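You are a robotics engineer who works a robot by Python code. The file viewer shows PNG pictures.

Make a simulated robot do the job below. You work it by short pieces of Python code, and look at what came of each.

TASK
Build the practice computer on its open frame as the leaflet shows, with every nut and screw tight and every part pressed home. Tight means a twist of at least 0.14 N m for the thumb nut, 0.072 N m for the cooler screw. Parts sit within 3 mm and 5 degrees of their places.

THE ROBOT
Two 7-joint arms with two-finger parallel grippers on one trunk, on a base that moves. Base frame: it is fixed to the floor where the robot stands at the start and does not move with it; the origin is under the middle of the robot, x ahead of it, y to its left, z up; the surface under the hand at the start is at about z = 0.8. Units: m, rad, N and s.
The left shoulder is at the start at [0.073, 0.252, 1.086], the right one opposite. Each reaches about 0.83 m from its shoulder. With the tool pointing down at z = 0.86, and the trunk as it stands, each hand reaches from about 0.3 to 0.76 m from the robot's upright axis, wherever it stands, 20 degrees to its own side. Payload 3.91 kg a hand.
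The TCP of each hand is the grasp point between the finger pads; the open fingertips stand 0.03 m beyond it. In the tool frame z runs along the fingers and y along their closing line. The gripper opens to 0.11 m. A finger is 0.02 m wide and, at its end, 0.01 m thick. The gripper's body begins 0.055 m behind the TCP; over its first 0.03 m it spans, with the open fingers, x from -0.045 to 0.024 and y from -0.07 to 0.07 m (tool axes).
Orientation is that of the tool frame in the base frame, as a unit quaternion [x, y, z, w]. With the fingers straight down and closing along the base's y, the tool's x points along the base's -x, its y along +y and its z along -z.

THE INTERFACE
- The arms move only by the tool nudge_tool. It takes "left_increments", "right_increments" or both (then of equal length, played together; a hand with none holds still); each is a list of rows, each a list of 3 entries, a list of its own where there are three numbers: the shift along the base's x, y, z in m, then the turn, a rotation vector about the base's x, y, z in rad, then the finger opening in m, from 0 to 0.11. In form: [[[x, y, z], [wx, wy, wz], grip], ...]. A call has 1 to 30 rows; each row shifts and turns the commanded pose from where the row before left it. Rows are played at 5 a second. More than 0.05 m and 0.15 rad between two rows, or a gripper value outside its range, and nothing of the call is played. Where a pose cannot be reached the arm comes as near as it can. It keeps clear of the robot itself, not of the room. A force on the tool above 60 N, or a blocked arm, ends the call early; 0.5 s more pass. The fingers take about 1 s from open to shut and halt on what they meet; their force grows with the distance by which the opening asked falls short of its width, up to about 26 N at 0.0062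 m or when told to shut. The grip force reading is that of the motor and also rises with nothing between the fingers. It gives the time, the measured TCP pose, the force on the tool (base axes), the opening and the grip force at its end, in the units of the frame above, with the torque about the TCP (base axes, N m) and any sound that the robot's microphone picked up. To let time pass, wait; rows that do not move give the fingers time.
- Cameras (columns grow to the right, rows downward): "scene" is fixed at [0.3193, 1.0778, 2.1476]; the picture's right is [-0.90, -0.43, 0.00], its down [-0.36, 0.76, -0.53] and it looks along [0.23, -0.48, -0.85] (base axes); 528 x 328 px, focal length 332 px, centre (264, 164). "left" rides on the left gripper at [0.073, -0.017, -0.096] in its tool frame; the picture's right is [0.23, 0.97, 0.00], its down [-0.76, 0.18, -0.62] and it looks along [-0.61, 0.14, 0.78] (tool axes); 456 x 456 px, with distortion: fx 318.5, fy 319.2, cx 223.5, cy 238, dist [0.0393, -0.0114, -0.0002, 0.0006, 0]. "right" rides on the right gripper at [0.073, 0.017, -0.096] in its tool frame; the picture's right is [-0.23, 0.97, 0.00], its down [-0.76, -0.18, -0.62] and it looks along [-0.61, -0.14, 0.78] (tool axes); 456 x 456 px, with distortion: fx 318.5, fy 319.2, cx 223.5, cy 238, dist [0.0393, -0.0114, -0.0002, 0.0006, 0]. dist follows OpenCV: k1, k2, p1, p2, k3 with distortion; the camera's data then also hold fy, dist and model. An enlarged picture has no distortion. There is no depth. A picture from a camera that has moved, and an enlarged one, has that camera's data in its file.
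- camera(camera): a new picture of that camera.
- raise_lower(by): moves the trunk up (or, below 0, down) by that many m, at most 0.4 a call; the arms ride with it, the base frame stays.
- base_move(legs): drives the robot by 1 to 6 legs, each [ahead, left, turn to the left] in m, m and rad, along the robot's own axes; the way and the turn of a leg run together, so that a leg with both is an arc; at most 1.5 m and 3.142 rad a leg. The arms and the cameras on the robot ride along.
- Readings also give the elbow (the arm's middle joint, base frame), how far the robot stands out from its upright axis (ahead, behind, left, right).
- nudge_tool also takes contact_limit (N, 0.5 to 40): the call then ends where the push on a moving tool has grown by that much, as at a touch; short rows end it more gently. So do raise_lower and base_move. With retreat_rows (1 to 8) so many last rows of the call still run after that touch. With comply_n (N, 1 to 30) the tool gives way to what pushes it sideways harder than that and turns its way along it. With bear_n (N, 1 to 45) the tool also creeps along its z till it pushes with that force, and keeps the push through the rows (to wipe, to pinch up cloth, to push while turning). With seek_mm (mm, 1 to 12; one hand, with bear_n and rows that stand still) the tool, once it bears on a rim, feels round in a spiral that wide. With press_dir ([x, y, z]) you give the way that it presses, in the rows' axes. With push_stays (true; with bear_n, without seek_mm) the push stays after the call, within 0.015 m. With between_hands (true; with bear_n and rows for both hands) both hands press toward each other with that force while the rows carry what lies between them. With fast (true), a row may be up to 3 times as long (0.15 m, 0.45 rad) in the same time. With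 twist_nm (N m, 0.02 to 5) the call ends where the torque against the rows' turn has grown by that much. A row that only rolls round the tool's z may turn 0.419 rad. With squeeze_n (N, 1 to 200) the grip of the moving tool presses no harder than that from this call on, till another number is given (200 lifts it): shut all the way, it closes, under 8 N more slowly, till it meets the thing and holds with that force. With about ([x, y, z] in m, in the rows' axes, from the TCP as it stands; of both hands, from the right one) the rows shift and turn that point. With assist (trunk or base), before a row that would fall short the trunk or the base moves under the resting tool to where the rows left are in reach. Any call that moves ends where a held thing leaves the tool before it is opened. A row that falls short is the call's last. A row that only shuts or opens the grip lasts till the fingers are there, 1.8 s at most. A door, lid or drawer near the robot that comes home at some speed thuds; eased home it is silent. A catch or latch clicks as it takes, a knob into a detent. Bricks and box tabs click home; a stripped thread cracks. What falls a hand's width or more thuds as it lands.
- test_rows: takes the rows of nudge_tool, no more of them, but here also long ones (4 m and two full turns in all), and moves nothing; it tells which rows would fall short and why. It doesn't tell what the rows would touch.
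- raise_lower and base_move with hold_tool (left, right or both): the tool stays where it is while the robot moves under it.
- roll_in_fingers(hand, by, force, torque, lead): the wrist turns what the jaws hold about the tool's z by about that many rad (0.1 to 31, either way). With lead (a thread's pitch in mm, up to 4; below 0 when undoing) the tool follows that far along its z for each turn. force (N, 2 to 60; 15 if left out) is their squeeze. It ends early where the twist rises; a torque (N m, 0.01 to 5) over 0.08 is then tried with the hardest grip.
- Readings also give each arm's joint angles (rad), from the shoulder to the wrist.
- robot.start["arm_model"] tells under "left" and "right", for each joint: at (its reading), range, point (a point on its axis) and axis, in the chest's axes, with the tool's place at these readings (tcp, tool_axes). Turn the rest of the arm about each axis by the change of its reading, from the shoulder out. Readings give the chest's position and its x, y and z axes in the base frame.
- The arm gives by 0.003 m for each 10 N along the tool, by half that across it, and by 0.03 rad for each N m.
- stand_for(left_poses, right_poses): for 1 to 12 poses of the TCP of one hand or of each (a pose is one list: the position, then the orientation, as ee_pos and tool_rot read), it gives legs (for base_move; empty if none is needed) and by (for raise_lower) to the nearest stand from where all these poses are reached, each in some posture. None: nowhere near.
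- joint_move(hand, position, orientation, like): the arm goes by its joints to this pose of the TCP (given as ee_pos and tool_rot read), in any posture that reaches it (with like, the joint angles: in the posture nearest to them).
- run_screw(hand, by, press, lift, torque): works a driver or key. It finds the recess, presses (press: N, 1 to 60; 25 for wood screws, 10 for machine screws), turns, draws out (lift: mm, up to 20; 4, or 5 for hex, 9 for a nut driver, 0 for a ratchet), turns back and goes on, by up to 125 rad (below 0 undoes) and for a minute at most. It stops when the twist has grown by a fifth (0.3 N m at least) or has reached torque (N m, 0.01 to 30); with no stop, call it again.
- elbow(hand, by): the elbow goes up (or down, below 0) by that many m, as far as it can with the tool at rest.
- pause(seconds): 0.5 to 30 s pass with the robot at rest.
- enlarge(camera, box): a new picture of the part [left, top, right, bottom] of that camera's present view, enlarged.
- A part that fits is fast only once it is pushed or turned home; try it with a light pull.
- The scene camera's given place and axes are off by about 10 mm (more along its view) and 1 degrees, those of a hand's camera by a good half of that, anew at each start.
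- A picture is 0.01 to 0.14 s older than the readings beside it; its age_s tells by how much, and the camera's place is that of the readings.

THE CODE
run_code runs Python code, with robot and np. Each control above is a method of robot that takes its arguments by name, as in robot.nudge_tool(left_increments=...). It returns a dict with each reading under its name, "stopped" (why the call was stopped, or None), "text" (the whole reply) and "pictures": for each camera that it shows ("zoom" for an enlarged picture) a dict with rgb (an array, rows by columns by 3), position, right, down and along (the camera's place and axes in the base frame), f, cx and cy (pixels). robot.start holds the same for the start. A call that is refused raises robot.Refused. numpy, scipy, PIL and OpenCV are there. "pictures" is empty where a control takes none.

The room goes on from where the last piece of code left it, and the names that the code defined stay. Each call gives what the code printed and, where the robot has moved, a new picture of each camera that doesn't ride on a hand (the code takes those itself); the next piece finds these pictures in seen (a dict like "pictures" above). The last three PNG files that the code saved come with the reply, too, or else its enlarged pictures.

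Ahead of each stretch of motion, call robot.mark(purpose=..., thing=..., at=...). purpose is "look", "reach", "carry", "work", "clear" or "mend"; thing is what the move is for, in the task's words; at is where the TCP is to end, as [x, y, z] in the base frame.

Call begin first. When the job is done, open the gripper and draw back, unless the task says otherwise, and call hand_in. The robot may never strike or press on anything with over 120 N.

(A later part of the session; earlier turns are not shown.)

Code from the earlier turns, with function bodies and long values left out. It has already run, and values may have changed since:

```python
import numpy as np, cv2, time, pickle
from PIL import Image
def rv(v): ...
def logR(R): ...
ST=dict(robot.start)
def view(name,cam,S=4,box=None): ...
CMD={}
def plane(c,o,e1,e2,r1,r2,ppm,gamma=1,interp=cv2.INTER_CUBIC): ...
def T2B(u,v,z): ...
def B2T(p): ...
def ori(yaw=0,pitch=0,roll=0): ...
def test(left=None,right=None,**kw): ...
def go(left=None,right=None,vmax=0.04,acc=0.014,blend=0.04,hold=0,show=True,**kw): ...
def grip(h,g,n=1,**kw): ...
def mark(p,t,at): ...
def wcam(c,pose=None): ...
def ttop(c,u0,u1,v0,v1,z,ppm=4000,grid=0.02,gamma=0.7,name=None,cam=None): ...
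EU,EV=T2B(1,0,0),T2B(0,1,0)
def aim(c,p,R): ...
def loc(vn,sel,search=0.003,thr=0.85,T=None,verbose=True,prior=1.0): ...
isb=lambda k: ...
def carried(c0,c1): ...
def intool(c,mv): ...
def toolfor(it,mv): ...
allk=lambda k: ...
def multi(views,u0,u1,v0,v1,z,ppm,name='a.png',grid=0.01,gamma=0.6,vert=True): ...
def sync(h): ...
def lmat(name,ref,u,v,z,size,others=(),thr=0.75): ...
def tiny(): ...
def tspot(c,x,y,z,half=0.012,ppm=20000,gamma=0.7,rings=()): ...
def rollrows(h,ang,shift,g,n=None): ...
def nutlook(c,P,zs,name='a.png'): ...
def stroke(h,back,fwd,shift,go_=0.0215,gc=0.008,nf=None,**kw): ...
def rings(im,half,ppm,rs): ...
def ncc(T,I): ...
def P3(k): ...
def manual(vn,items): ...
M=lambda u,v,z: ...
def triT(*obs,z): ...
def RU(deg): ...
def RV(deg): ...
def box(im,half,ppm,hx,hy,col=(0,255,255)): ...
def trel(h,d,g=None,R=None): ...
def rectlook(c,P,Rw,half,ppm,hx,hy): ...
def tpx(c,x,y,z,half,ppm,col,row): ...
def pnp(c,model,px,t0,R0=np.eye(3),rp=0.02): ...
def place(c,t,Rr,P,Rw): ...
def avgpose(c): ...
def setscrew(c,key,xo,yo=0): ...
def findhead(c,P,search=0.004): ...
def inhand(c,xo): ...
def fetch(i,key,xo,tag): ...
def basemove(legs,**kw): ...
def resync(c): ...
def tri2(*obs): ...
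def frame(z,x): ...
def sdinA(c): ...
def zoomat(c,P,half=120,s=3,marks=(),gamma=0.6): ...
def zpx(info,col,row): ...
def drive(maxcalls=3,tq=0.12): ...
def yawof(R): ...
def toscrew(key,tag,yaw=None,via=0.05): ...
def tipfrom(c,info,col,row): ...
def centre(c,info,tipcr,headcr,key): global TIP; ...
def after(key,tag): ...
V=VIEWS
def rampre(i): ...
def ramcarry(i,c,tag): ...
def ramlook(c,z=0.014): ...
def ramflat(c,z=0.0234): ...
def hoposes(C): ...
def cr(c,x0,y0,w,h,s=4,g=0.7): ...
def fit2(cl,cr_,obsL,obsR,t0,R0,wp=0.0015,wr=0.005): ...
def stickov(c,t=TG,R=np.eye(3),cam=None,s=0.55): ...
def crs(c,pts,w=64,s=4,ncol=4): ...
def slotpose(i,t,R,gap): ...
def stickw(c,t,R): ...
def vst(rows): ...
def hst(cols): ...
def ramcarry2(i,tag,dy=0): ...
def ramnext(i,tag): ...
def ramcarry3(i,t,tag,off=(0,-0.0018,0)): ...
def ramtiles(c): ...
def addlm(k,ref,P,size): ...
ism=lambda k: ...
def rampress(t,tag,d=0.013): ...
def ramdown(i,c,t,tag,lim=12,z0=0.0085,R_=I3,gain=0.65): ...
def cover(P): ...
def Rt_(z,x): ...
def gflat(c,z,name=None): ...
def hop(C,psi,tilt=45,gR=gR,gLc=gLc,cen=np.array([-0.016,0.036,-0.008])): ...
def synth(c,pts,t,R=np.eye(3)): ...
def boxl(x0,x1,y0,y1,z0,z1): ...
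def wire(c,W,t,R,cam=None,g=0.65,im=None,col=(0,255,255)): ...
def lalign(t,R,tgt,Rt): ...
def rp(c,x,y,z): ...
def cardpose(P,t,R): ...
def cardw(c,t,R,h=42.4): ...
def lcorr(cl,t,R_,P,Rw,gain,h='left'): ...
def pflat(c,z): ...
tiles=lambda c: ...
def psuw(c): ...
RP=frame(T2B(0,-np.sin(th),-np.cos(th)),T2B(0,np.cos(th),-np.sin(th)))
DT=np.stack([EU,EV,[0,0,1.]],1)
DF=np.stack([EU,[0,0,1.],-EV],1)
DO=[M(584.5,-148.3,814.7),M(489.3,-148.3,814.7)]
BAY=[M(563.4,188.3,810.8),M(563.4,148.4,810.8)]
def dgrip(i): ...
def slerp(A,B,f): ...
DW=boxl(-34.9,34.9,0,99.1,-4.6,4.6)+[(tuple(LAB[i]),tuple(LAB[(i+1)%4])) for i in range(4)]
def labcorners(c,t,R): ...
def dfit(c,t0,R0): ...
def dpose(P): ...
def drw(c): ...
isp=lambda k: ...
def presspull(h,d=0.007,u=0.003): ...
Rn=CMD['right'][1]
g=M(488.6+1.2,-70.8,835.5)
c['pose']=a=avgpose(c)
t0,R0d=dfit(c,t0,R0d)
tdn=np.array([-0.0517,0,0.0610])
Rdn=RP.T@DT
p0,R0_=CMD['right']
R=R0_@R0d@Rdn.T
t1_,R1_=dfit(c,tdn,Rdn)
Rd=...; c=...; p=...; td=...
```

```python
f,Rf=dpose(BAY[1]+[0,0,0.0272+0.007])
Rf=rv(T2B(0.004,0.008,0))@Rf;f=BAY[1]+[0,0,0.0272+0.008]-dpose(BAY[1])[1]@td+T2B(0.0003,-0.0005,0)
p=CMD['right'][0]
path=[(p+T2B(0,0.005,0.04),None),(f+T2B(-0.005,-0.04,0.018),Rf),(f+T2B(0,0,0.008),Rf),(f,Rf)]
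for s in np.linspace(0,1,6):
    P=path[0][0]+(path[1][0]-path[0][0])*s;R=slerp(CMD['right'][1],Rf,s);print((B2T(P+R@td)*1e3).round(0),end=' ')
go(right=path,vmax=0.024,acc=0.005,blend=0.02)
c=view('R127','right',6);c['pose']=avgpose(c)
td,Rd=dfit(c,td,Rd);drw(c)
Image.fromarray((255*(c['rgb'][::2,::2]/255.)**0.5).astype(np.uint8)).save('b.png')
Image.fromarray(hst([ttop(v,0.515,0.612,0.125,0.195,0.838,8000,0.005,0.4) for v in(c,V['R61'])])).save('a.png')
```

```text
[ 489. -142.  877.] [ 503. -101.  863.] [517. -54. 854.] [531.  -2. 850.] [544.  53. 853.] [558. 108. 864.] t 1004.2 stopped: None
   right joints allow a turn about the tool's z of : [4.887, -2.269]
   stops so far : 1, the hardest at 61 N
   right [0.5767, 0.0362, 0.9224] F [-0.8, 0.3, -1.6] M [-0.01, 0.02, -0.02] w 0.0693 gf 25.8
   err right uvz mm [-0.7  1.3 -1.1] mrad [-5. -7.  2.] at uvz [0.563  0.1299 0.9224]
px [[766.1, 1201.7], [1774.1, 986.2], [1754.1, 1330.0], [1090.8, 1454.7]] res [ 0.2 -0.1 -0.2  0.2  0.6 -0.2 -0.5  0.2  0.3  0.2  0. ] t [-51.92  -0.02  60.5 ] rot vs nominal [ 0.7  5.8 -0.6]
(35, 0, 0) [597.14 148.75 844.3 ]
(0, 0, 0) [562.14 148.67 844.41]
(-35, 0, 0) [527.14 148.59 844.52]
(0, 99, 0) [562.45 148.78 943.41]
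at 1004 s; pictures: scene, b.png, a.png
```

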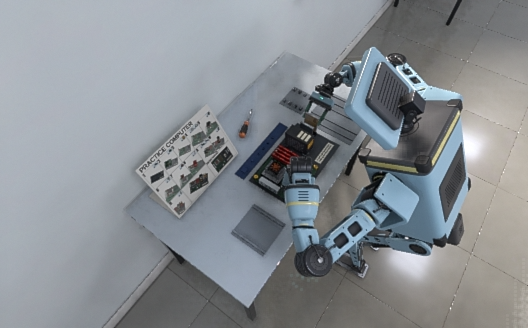

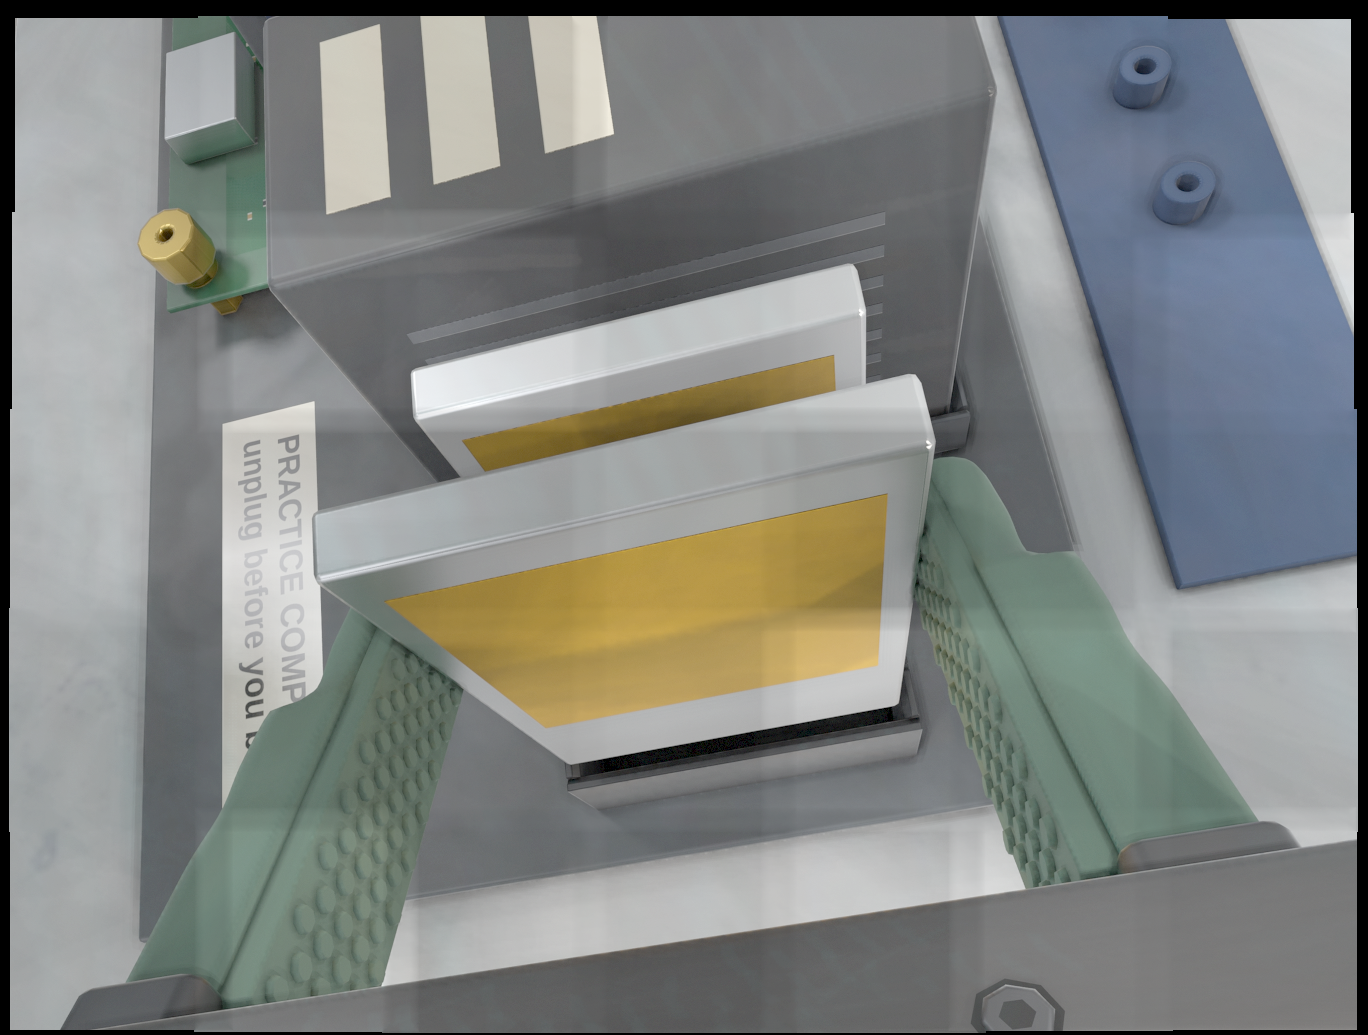

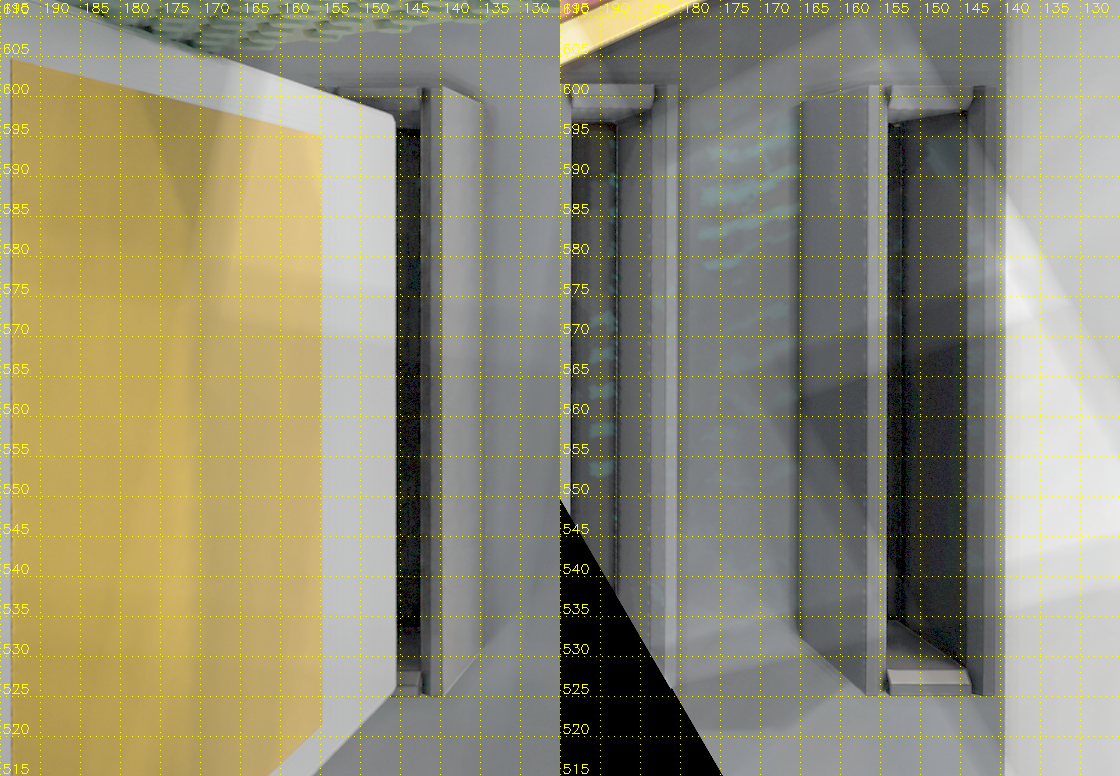

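```python
p,R=lcorr(c,td,Rd,M(563.1,148.1,838+1.5),DF,0.8,'right')
mark('work','drive',p-[0,0,0.024])
go(right=[(p,R),(p-[0,0,0.033],R)],vmax=0.002,acc=0.001,blend=0.0005,contact_limit=10)
c=view('R128','right',6);c['pose']=avgpose(c);td,Rd=dfit(c,td,Rd);drw(c)
Image.fromarray(hst([ttop(v,0.515,0.612,0.125,0.195,0.838,8000,0.005,0.4) for v in(c,)])).save('a.png')
```

```text
t 1008.6 stopped: stopped in row 19 (right hand): the force on the tool changed by as much as was asked; the commanded pose now lies on the row's line, as far along as the tool got
   right joints allow a turn about the tool's z of : [4.887, -2.094]
   heard : snap
   stops so far : 1, the hardest at 61 N
   stopped in row 19 (right hand) : the force on the tool changed by as much as was asked; the commanded pose now lies on the row's line, as far along as the tool got
   right [0.5777, 0.0352, 0.892] F [-1.7, 2.8, 0.8] M [0.03, 0.06, 0.0] w 0.0693 gf 26.0
   err right uvz mm [-0.   1.1  6.5] mrad [-1. -6. -0.] at uvz [0.5642 0.1291 0.892 ]
px [[765.8, 1199.7], [1773.4, 984.4], [1754.4, 1331.6], [1090.9, 1455.6]] res [ 0.2 -0.3 -0.2  0.3  0.5 -0.5 -0.5  0.5 -0.1  0.1 -0.1] t [-52.06  -0.02  60.33] rot vs nominal [ 0.2  1.9 -0.4]
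(35, 0, 0) [598.47 148.59 814.1 ]
(0, 0, 0) [563.47 148.63 814.11]
(-35, 0, 0) [528.47 148.68 814.13]
(0, 99, 0) [563.52 148.7  913.11]
at 1009 s; pictures: scene, a.png
```

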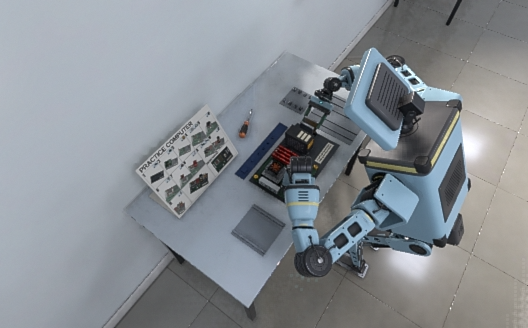

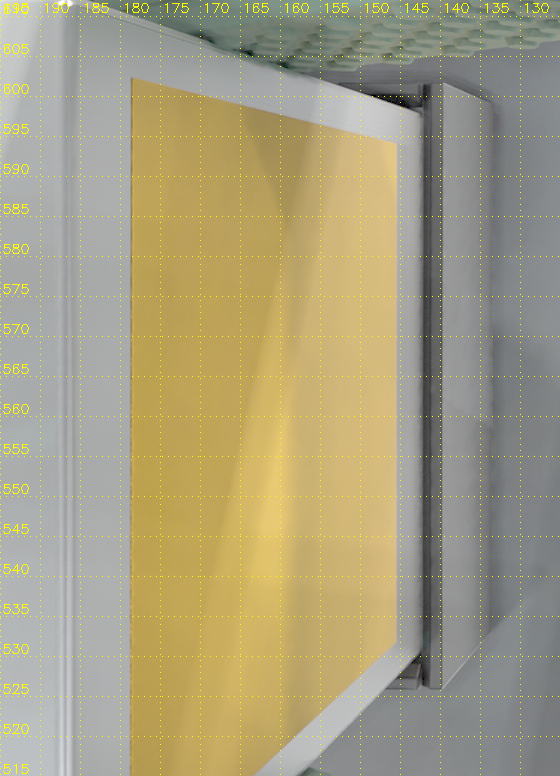

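```python
presspull('right')
c=view('R129','right',6);c['pose']=avgpose(c);td,Rd=dfit(c,td,Rd);drw(c)
im=wire(c,DW,td,Rd,g=0.8)
im=wire(c,DW,td+Rd@np.array([0,0,-0.040]),Rd,im=im,col=(255,0,255))
Image.fromarray(im[50:1300,450:2000]).save('a.png')
```

```text
press [-4.0, 2.7, 15.6] -0.00029999999999996696 0
pull [-2.53, 4.0, -4.11] -9.999999999998899e-05
px [[764.7, 1196.3], [1773.5, 981.9], [1754.4, 1333.0], [1090.6, 1456.1]] res [ 0.4 -0.3 -0.3  0.3  0.9 -0.6 -0.9  0.6 -0.2  0.3 -0.1] t [-52.11  -0.04  60.07] rot vs nominal [-0.5 -2.1  0.7]
(35, 0, 0) [598.31 148.51 814.62]
(0, 0, 0) [563.31 148.49 814.66]
(-35, 0, 0) [528.31 148.46 814.7 ]
(0, 99, 0) [563.43 148.51 913.66]
at 1012 s; pictures: scene, a.png
```

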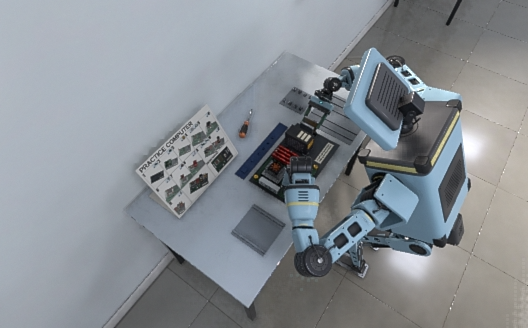

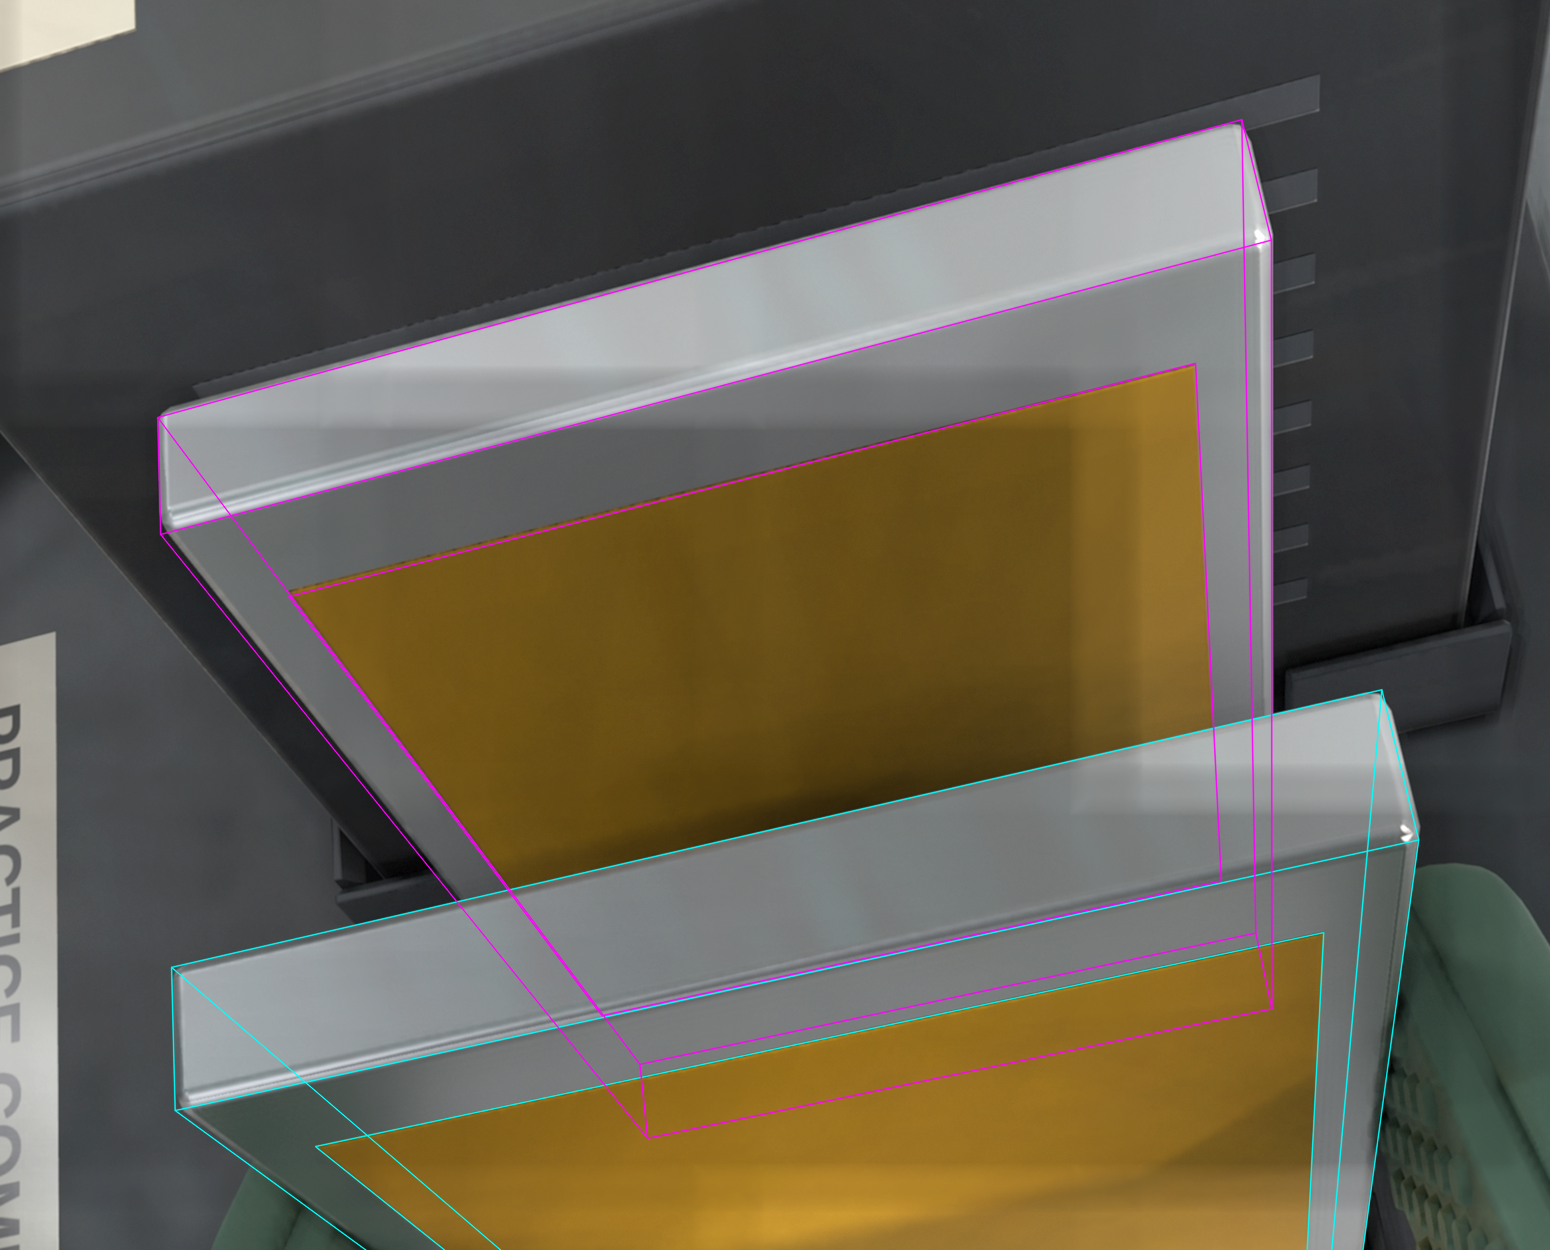

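```python
p=CMD['right'][0].copy();p[2]=ST['right_ee_pos'][2];Rn=CMD['right'][1]
end=M(375,150,965);Re=ori(-10,15)
path=[(p-Rn[:,2]*0.05,None,0.082),(end,Re,0.09)]
test(right=path)
mark('clear','drive',end)
go(right=[(p,None,0.081)],vmax=0.003,hold=1,show=False)
go(right=[(CMD['right'][0]-Rn[:,2]*0.05,None,0.082),(end,Re,0.09)],vmax=0.035,acc=0.009,blend=0.02)
c=view('R130','right',6);loc('R130',isp,thr=0.75)
cl=view('L101','left',6);loc('L101',isp,thr=0.75)
Image.fromarray((255*(c['rgb'][::2,::2]/255.)**0.6).astype(np.uint8)).save('a.png')
Image.fromarray((255*(cl['rgb'][::2,::2]/255.)**0.6).astype(np.uint8)).save('b.png')
```

```text
18 rows: every row is in reach
t 1017.9 stopped: None
   right joints allow a turn about the tool's z of : [4.014, -1.92]
   stops so far : 1, the hardest at 61 N
   right [0.3946, 0.0851, 0.9666] F [0.3, -0.4, 1.1] M [0.01, 0.0, -0.02] w 0.0897 gf 0.0
   err right uvz mm [ 0.4 -1.6  1.6] mrad [-1. -9.  8.] at uvz [0.3754 0.1484 0.9666]
R130 n 21 med 0.18 out 0 vs reading [-0.7  0.1  0.5  0.4  0.1  0.2] | uvz [374.9  148.8  965.81] true-cmd [-0.1  -1.2   0.81] [-1.7 -8.   6.8]
L101 n 12 med 0.13 out 0 vs reading [ 0.2 -0.  -0.6  0.6 -0.1  1.1] | uvz [390.54 559.22 997.12] true-cmd [ 0.54 -0.78 -2.88] [-1.6  3.4  4.2]
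at 1018 s; pictures: scene, a.png, b.png
```

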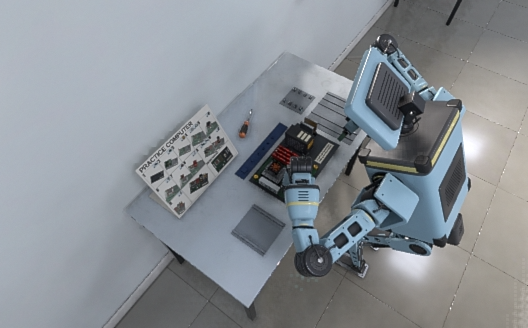

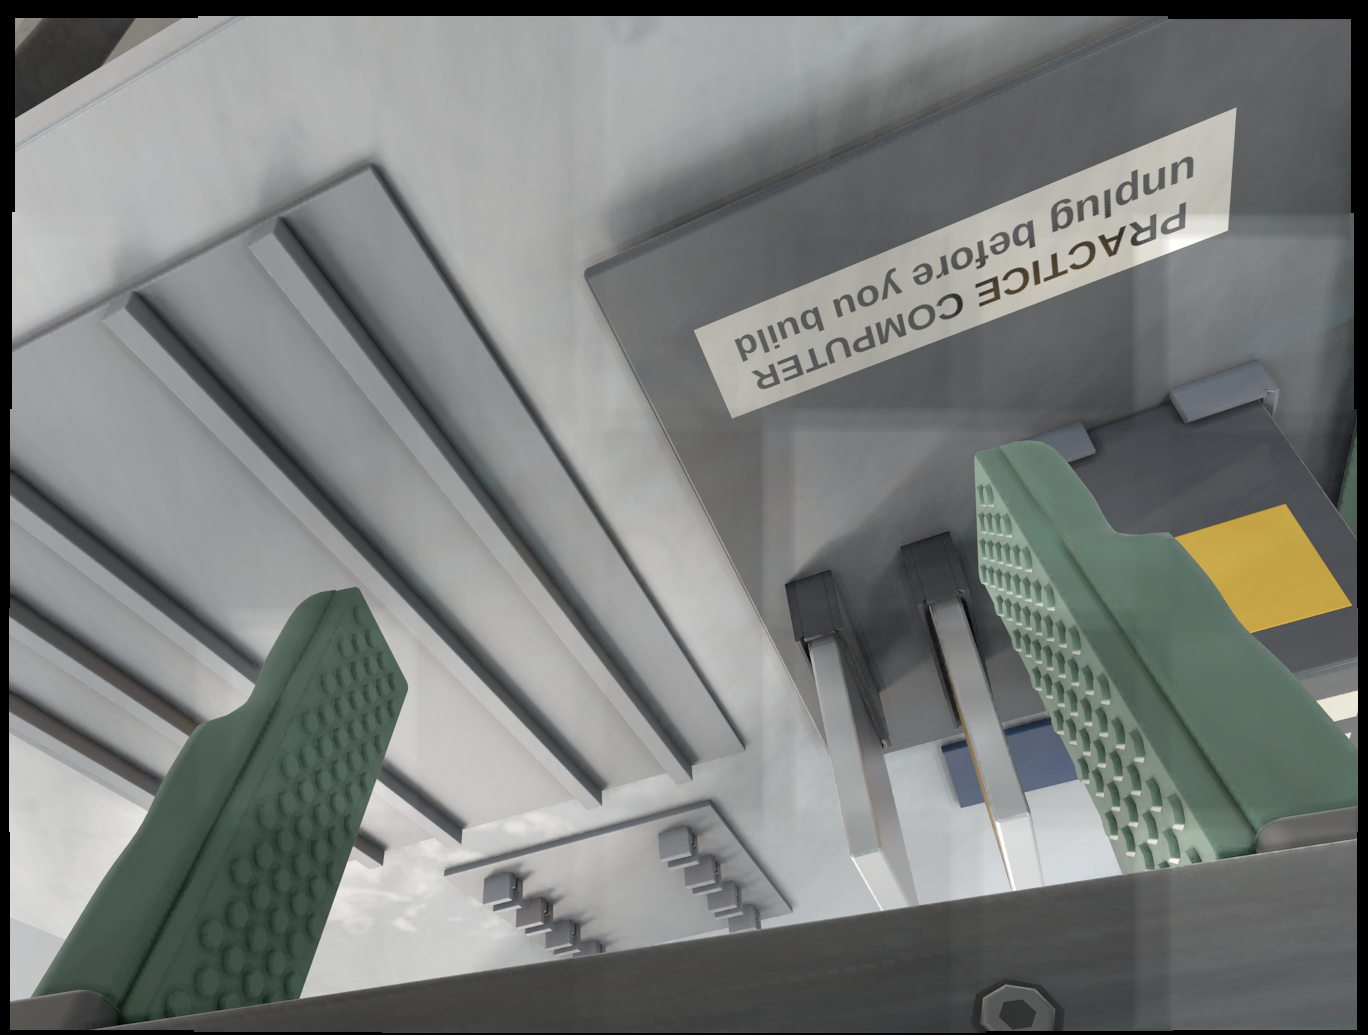

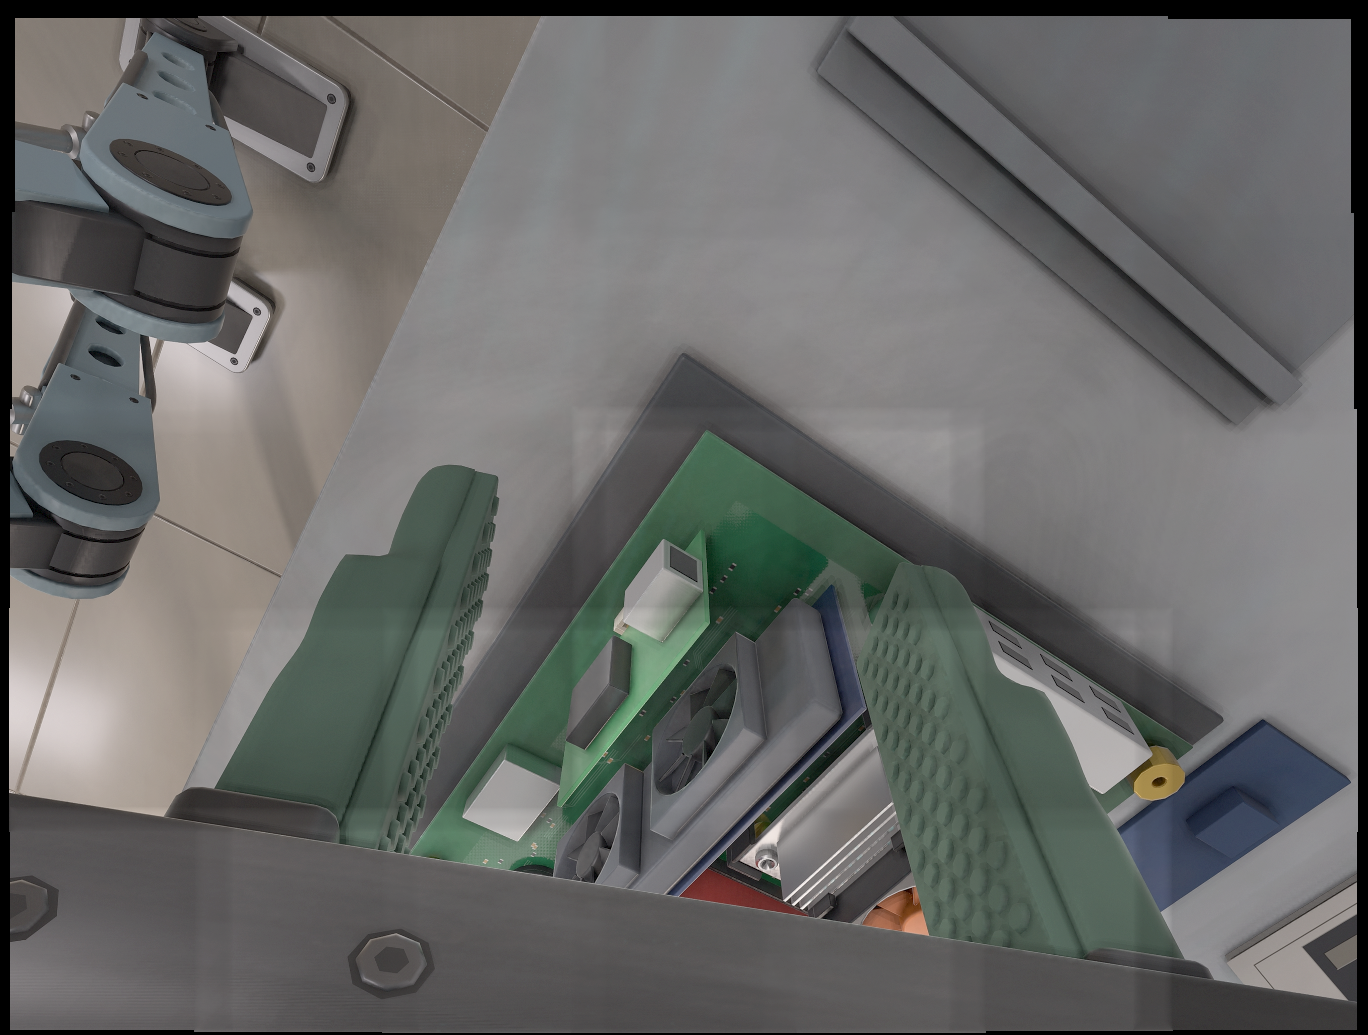

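```python
def front(c,u,v0,v1,z0,z1,ppm):
    im=plane(wcam(c),M(u,v1,z1),-EV,[0,0,-1],(0,(v1-v0)/1e3),(0,(z1-z0)/1e3),ppm*1e3,0.45).copy()
    for z in np.arange(np.ceil(z0/5)*5,z1,5):
        r=int(round((z1-z)*ppm));im[r:r+1,::8]=(255,255,0);cv2.putText(im,'%g'%z,(2,r-2),0,0.4,(255,255,0),1)
    for v in np.arange(np.ceil(v0/10)*10,v1,10):
        k=int(round((v1-v)*ppm));im[::8,k:k+1]=(255,255,0);cv2.putText(im,'%g'%v,(k+2,10),0,0.4,(255,255,0),1)
    return im
Image.fromarray(hst([front(c,501.5,230,295,800,830,12),front(c,501.5,230,295,850,920,6)])).save('a.png')
Image.fromarray(ttop(c,0.488,0.512,0.23,0.295,0.8108,14000,0.005,0.45)).save('b.png')
r=robot.enlarge(camera='scene',box=[232,100,362,200]);z=r['pictures']['zoom'];Image.fromarray(cv2.resize((255*(z['rgb']/255.)**0.7).astype(np.uint8),None,fx=2,fy=2,interpolation=cv2.INTER_CUBIC)).save('c.png')
```

```text
at 1018 s; pictures: a.png, b.png, c.png
```

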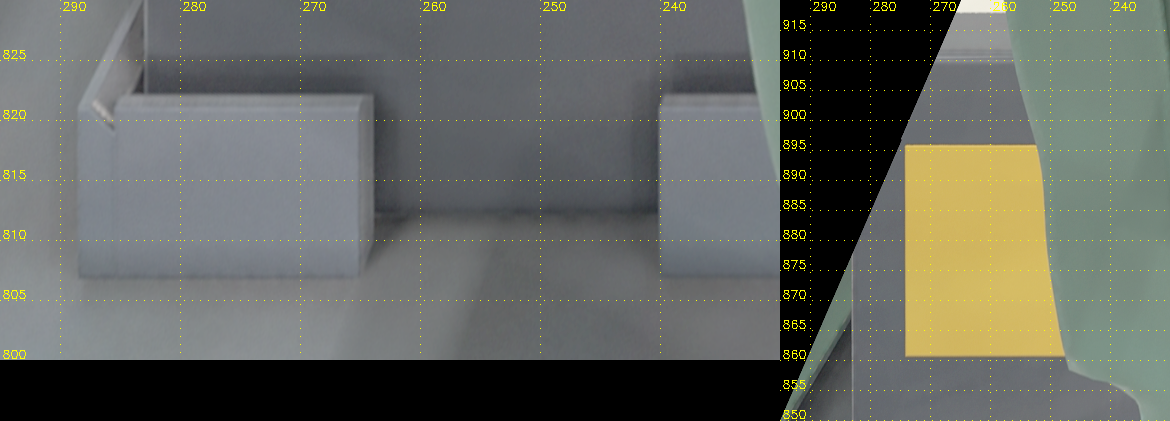

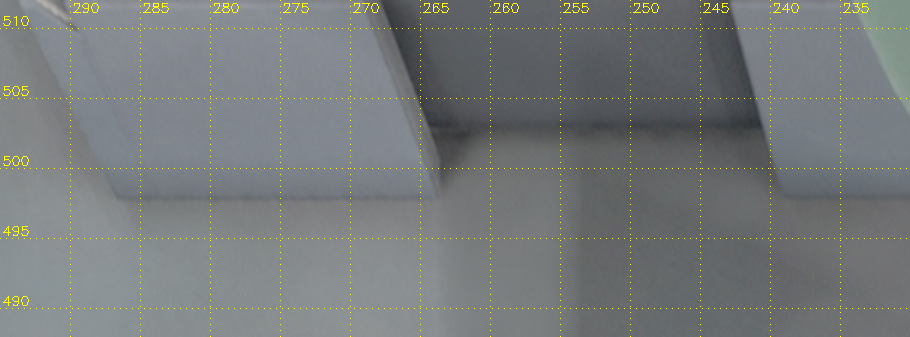

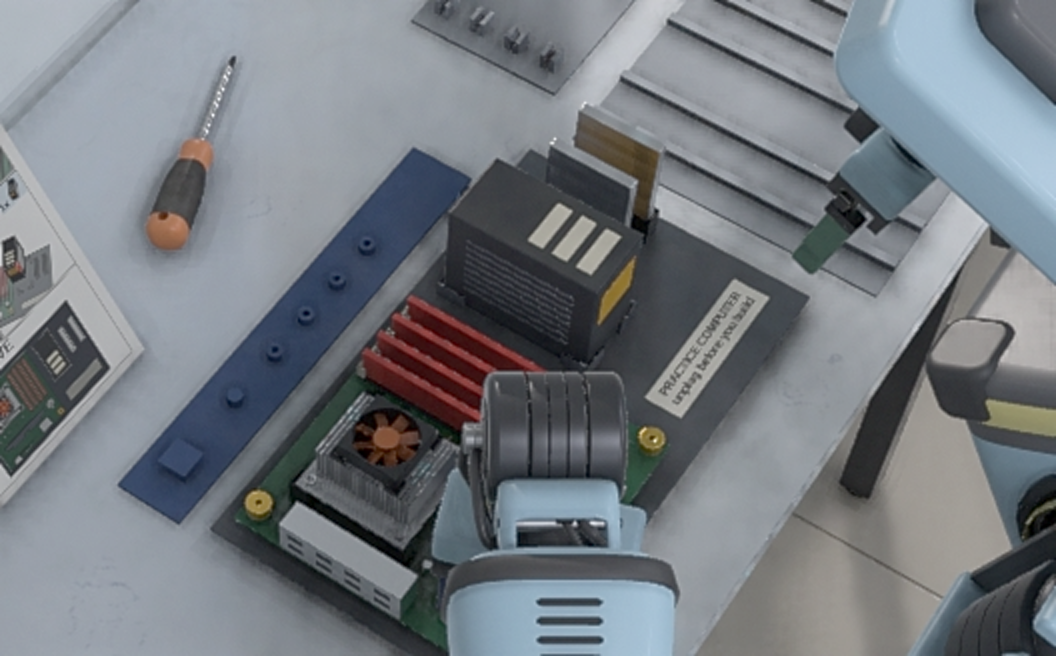

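Request:
hand_in()

```text
Handed in.
```

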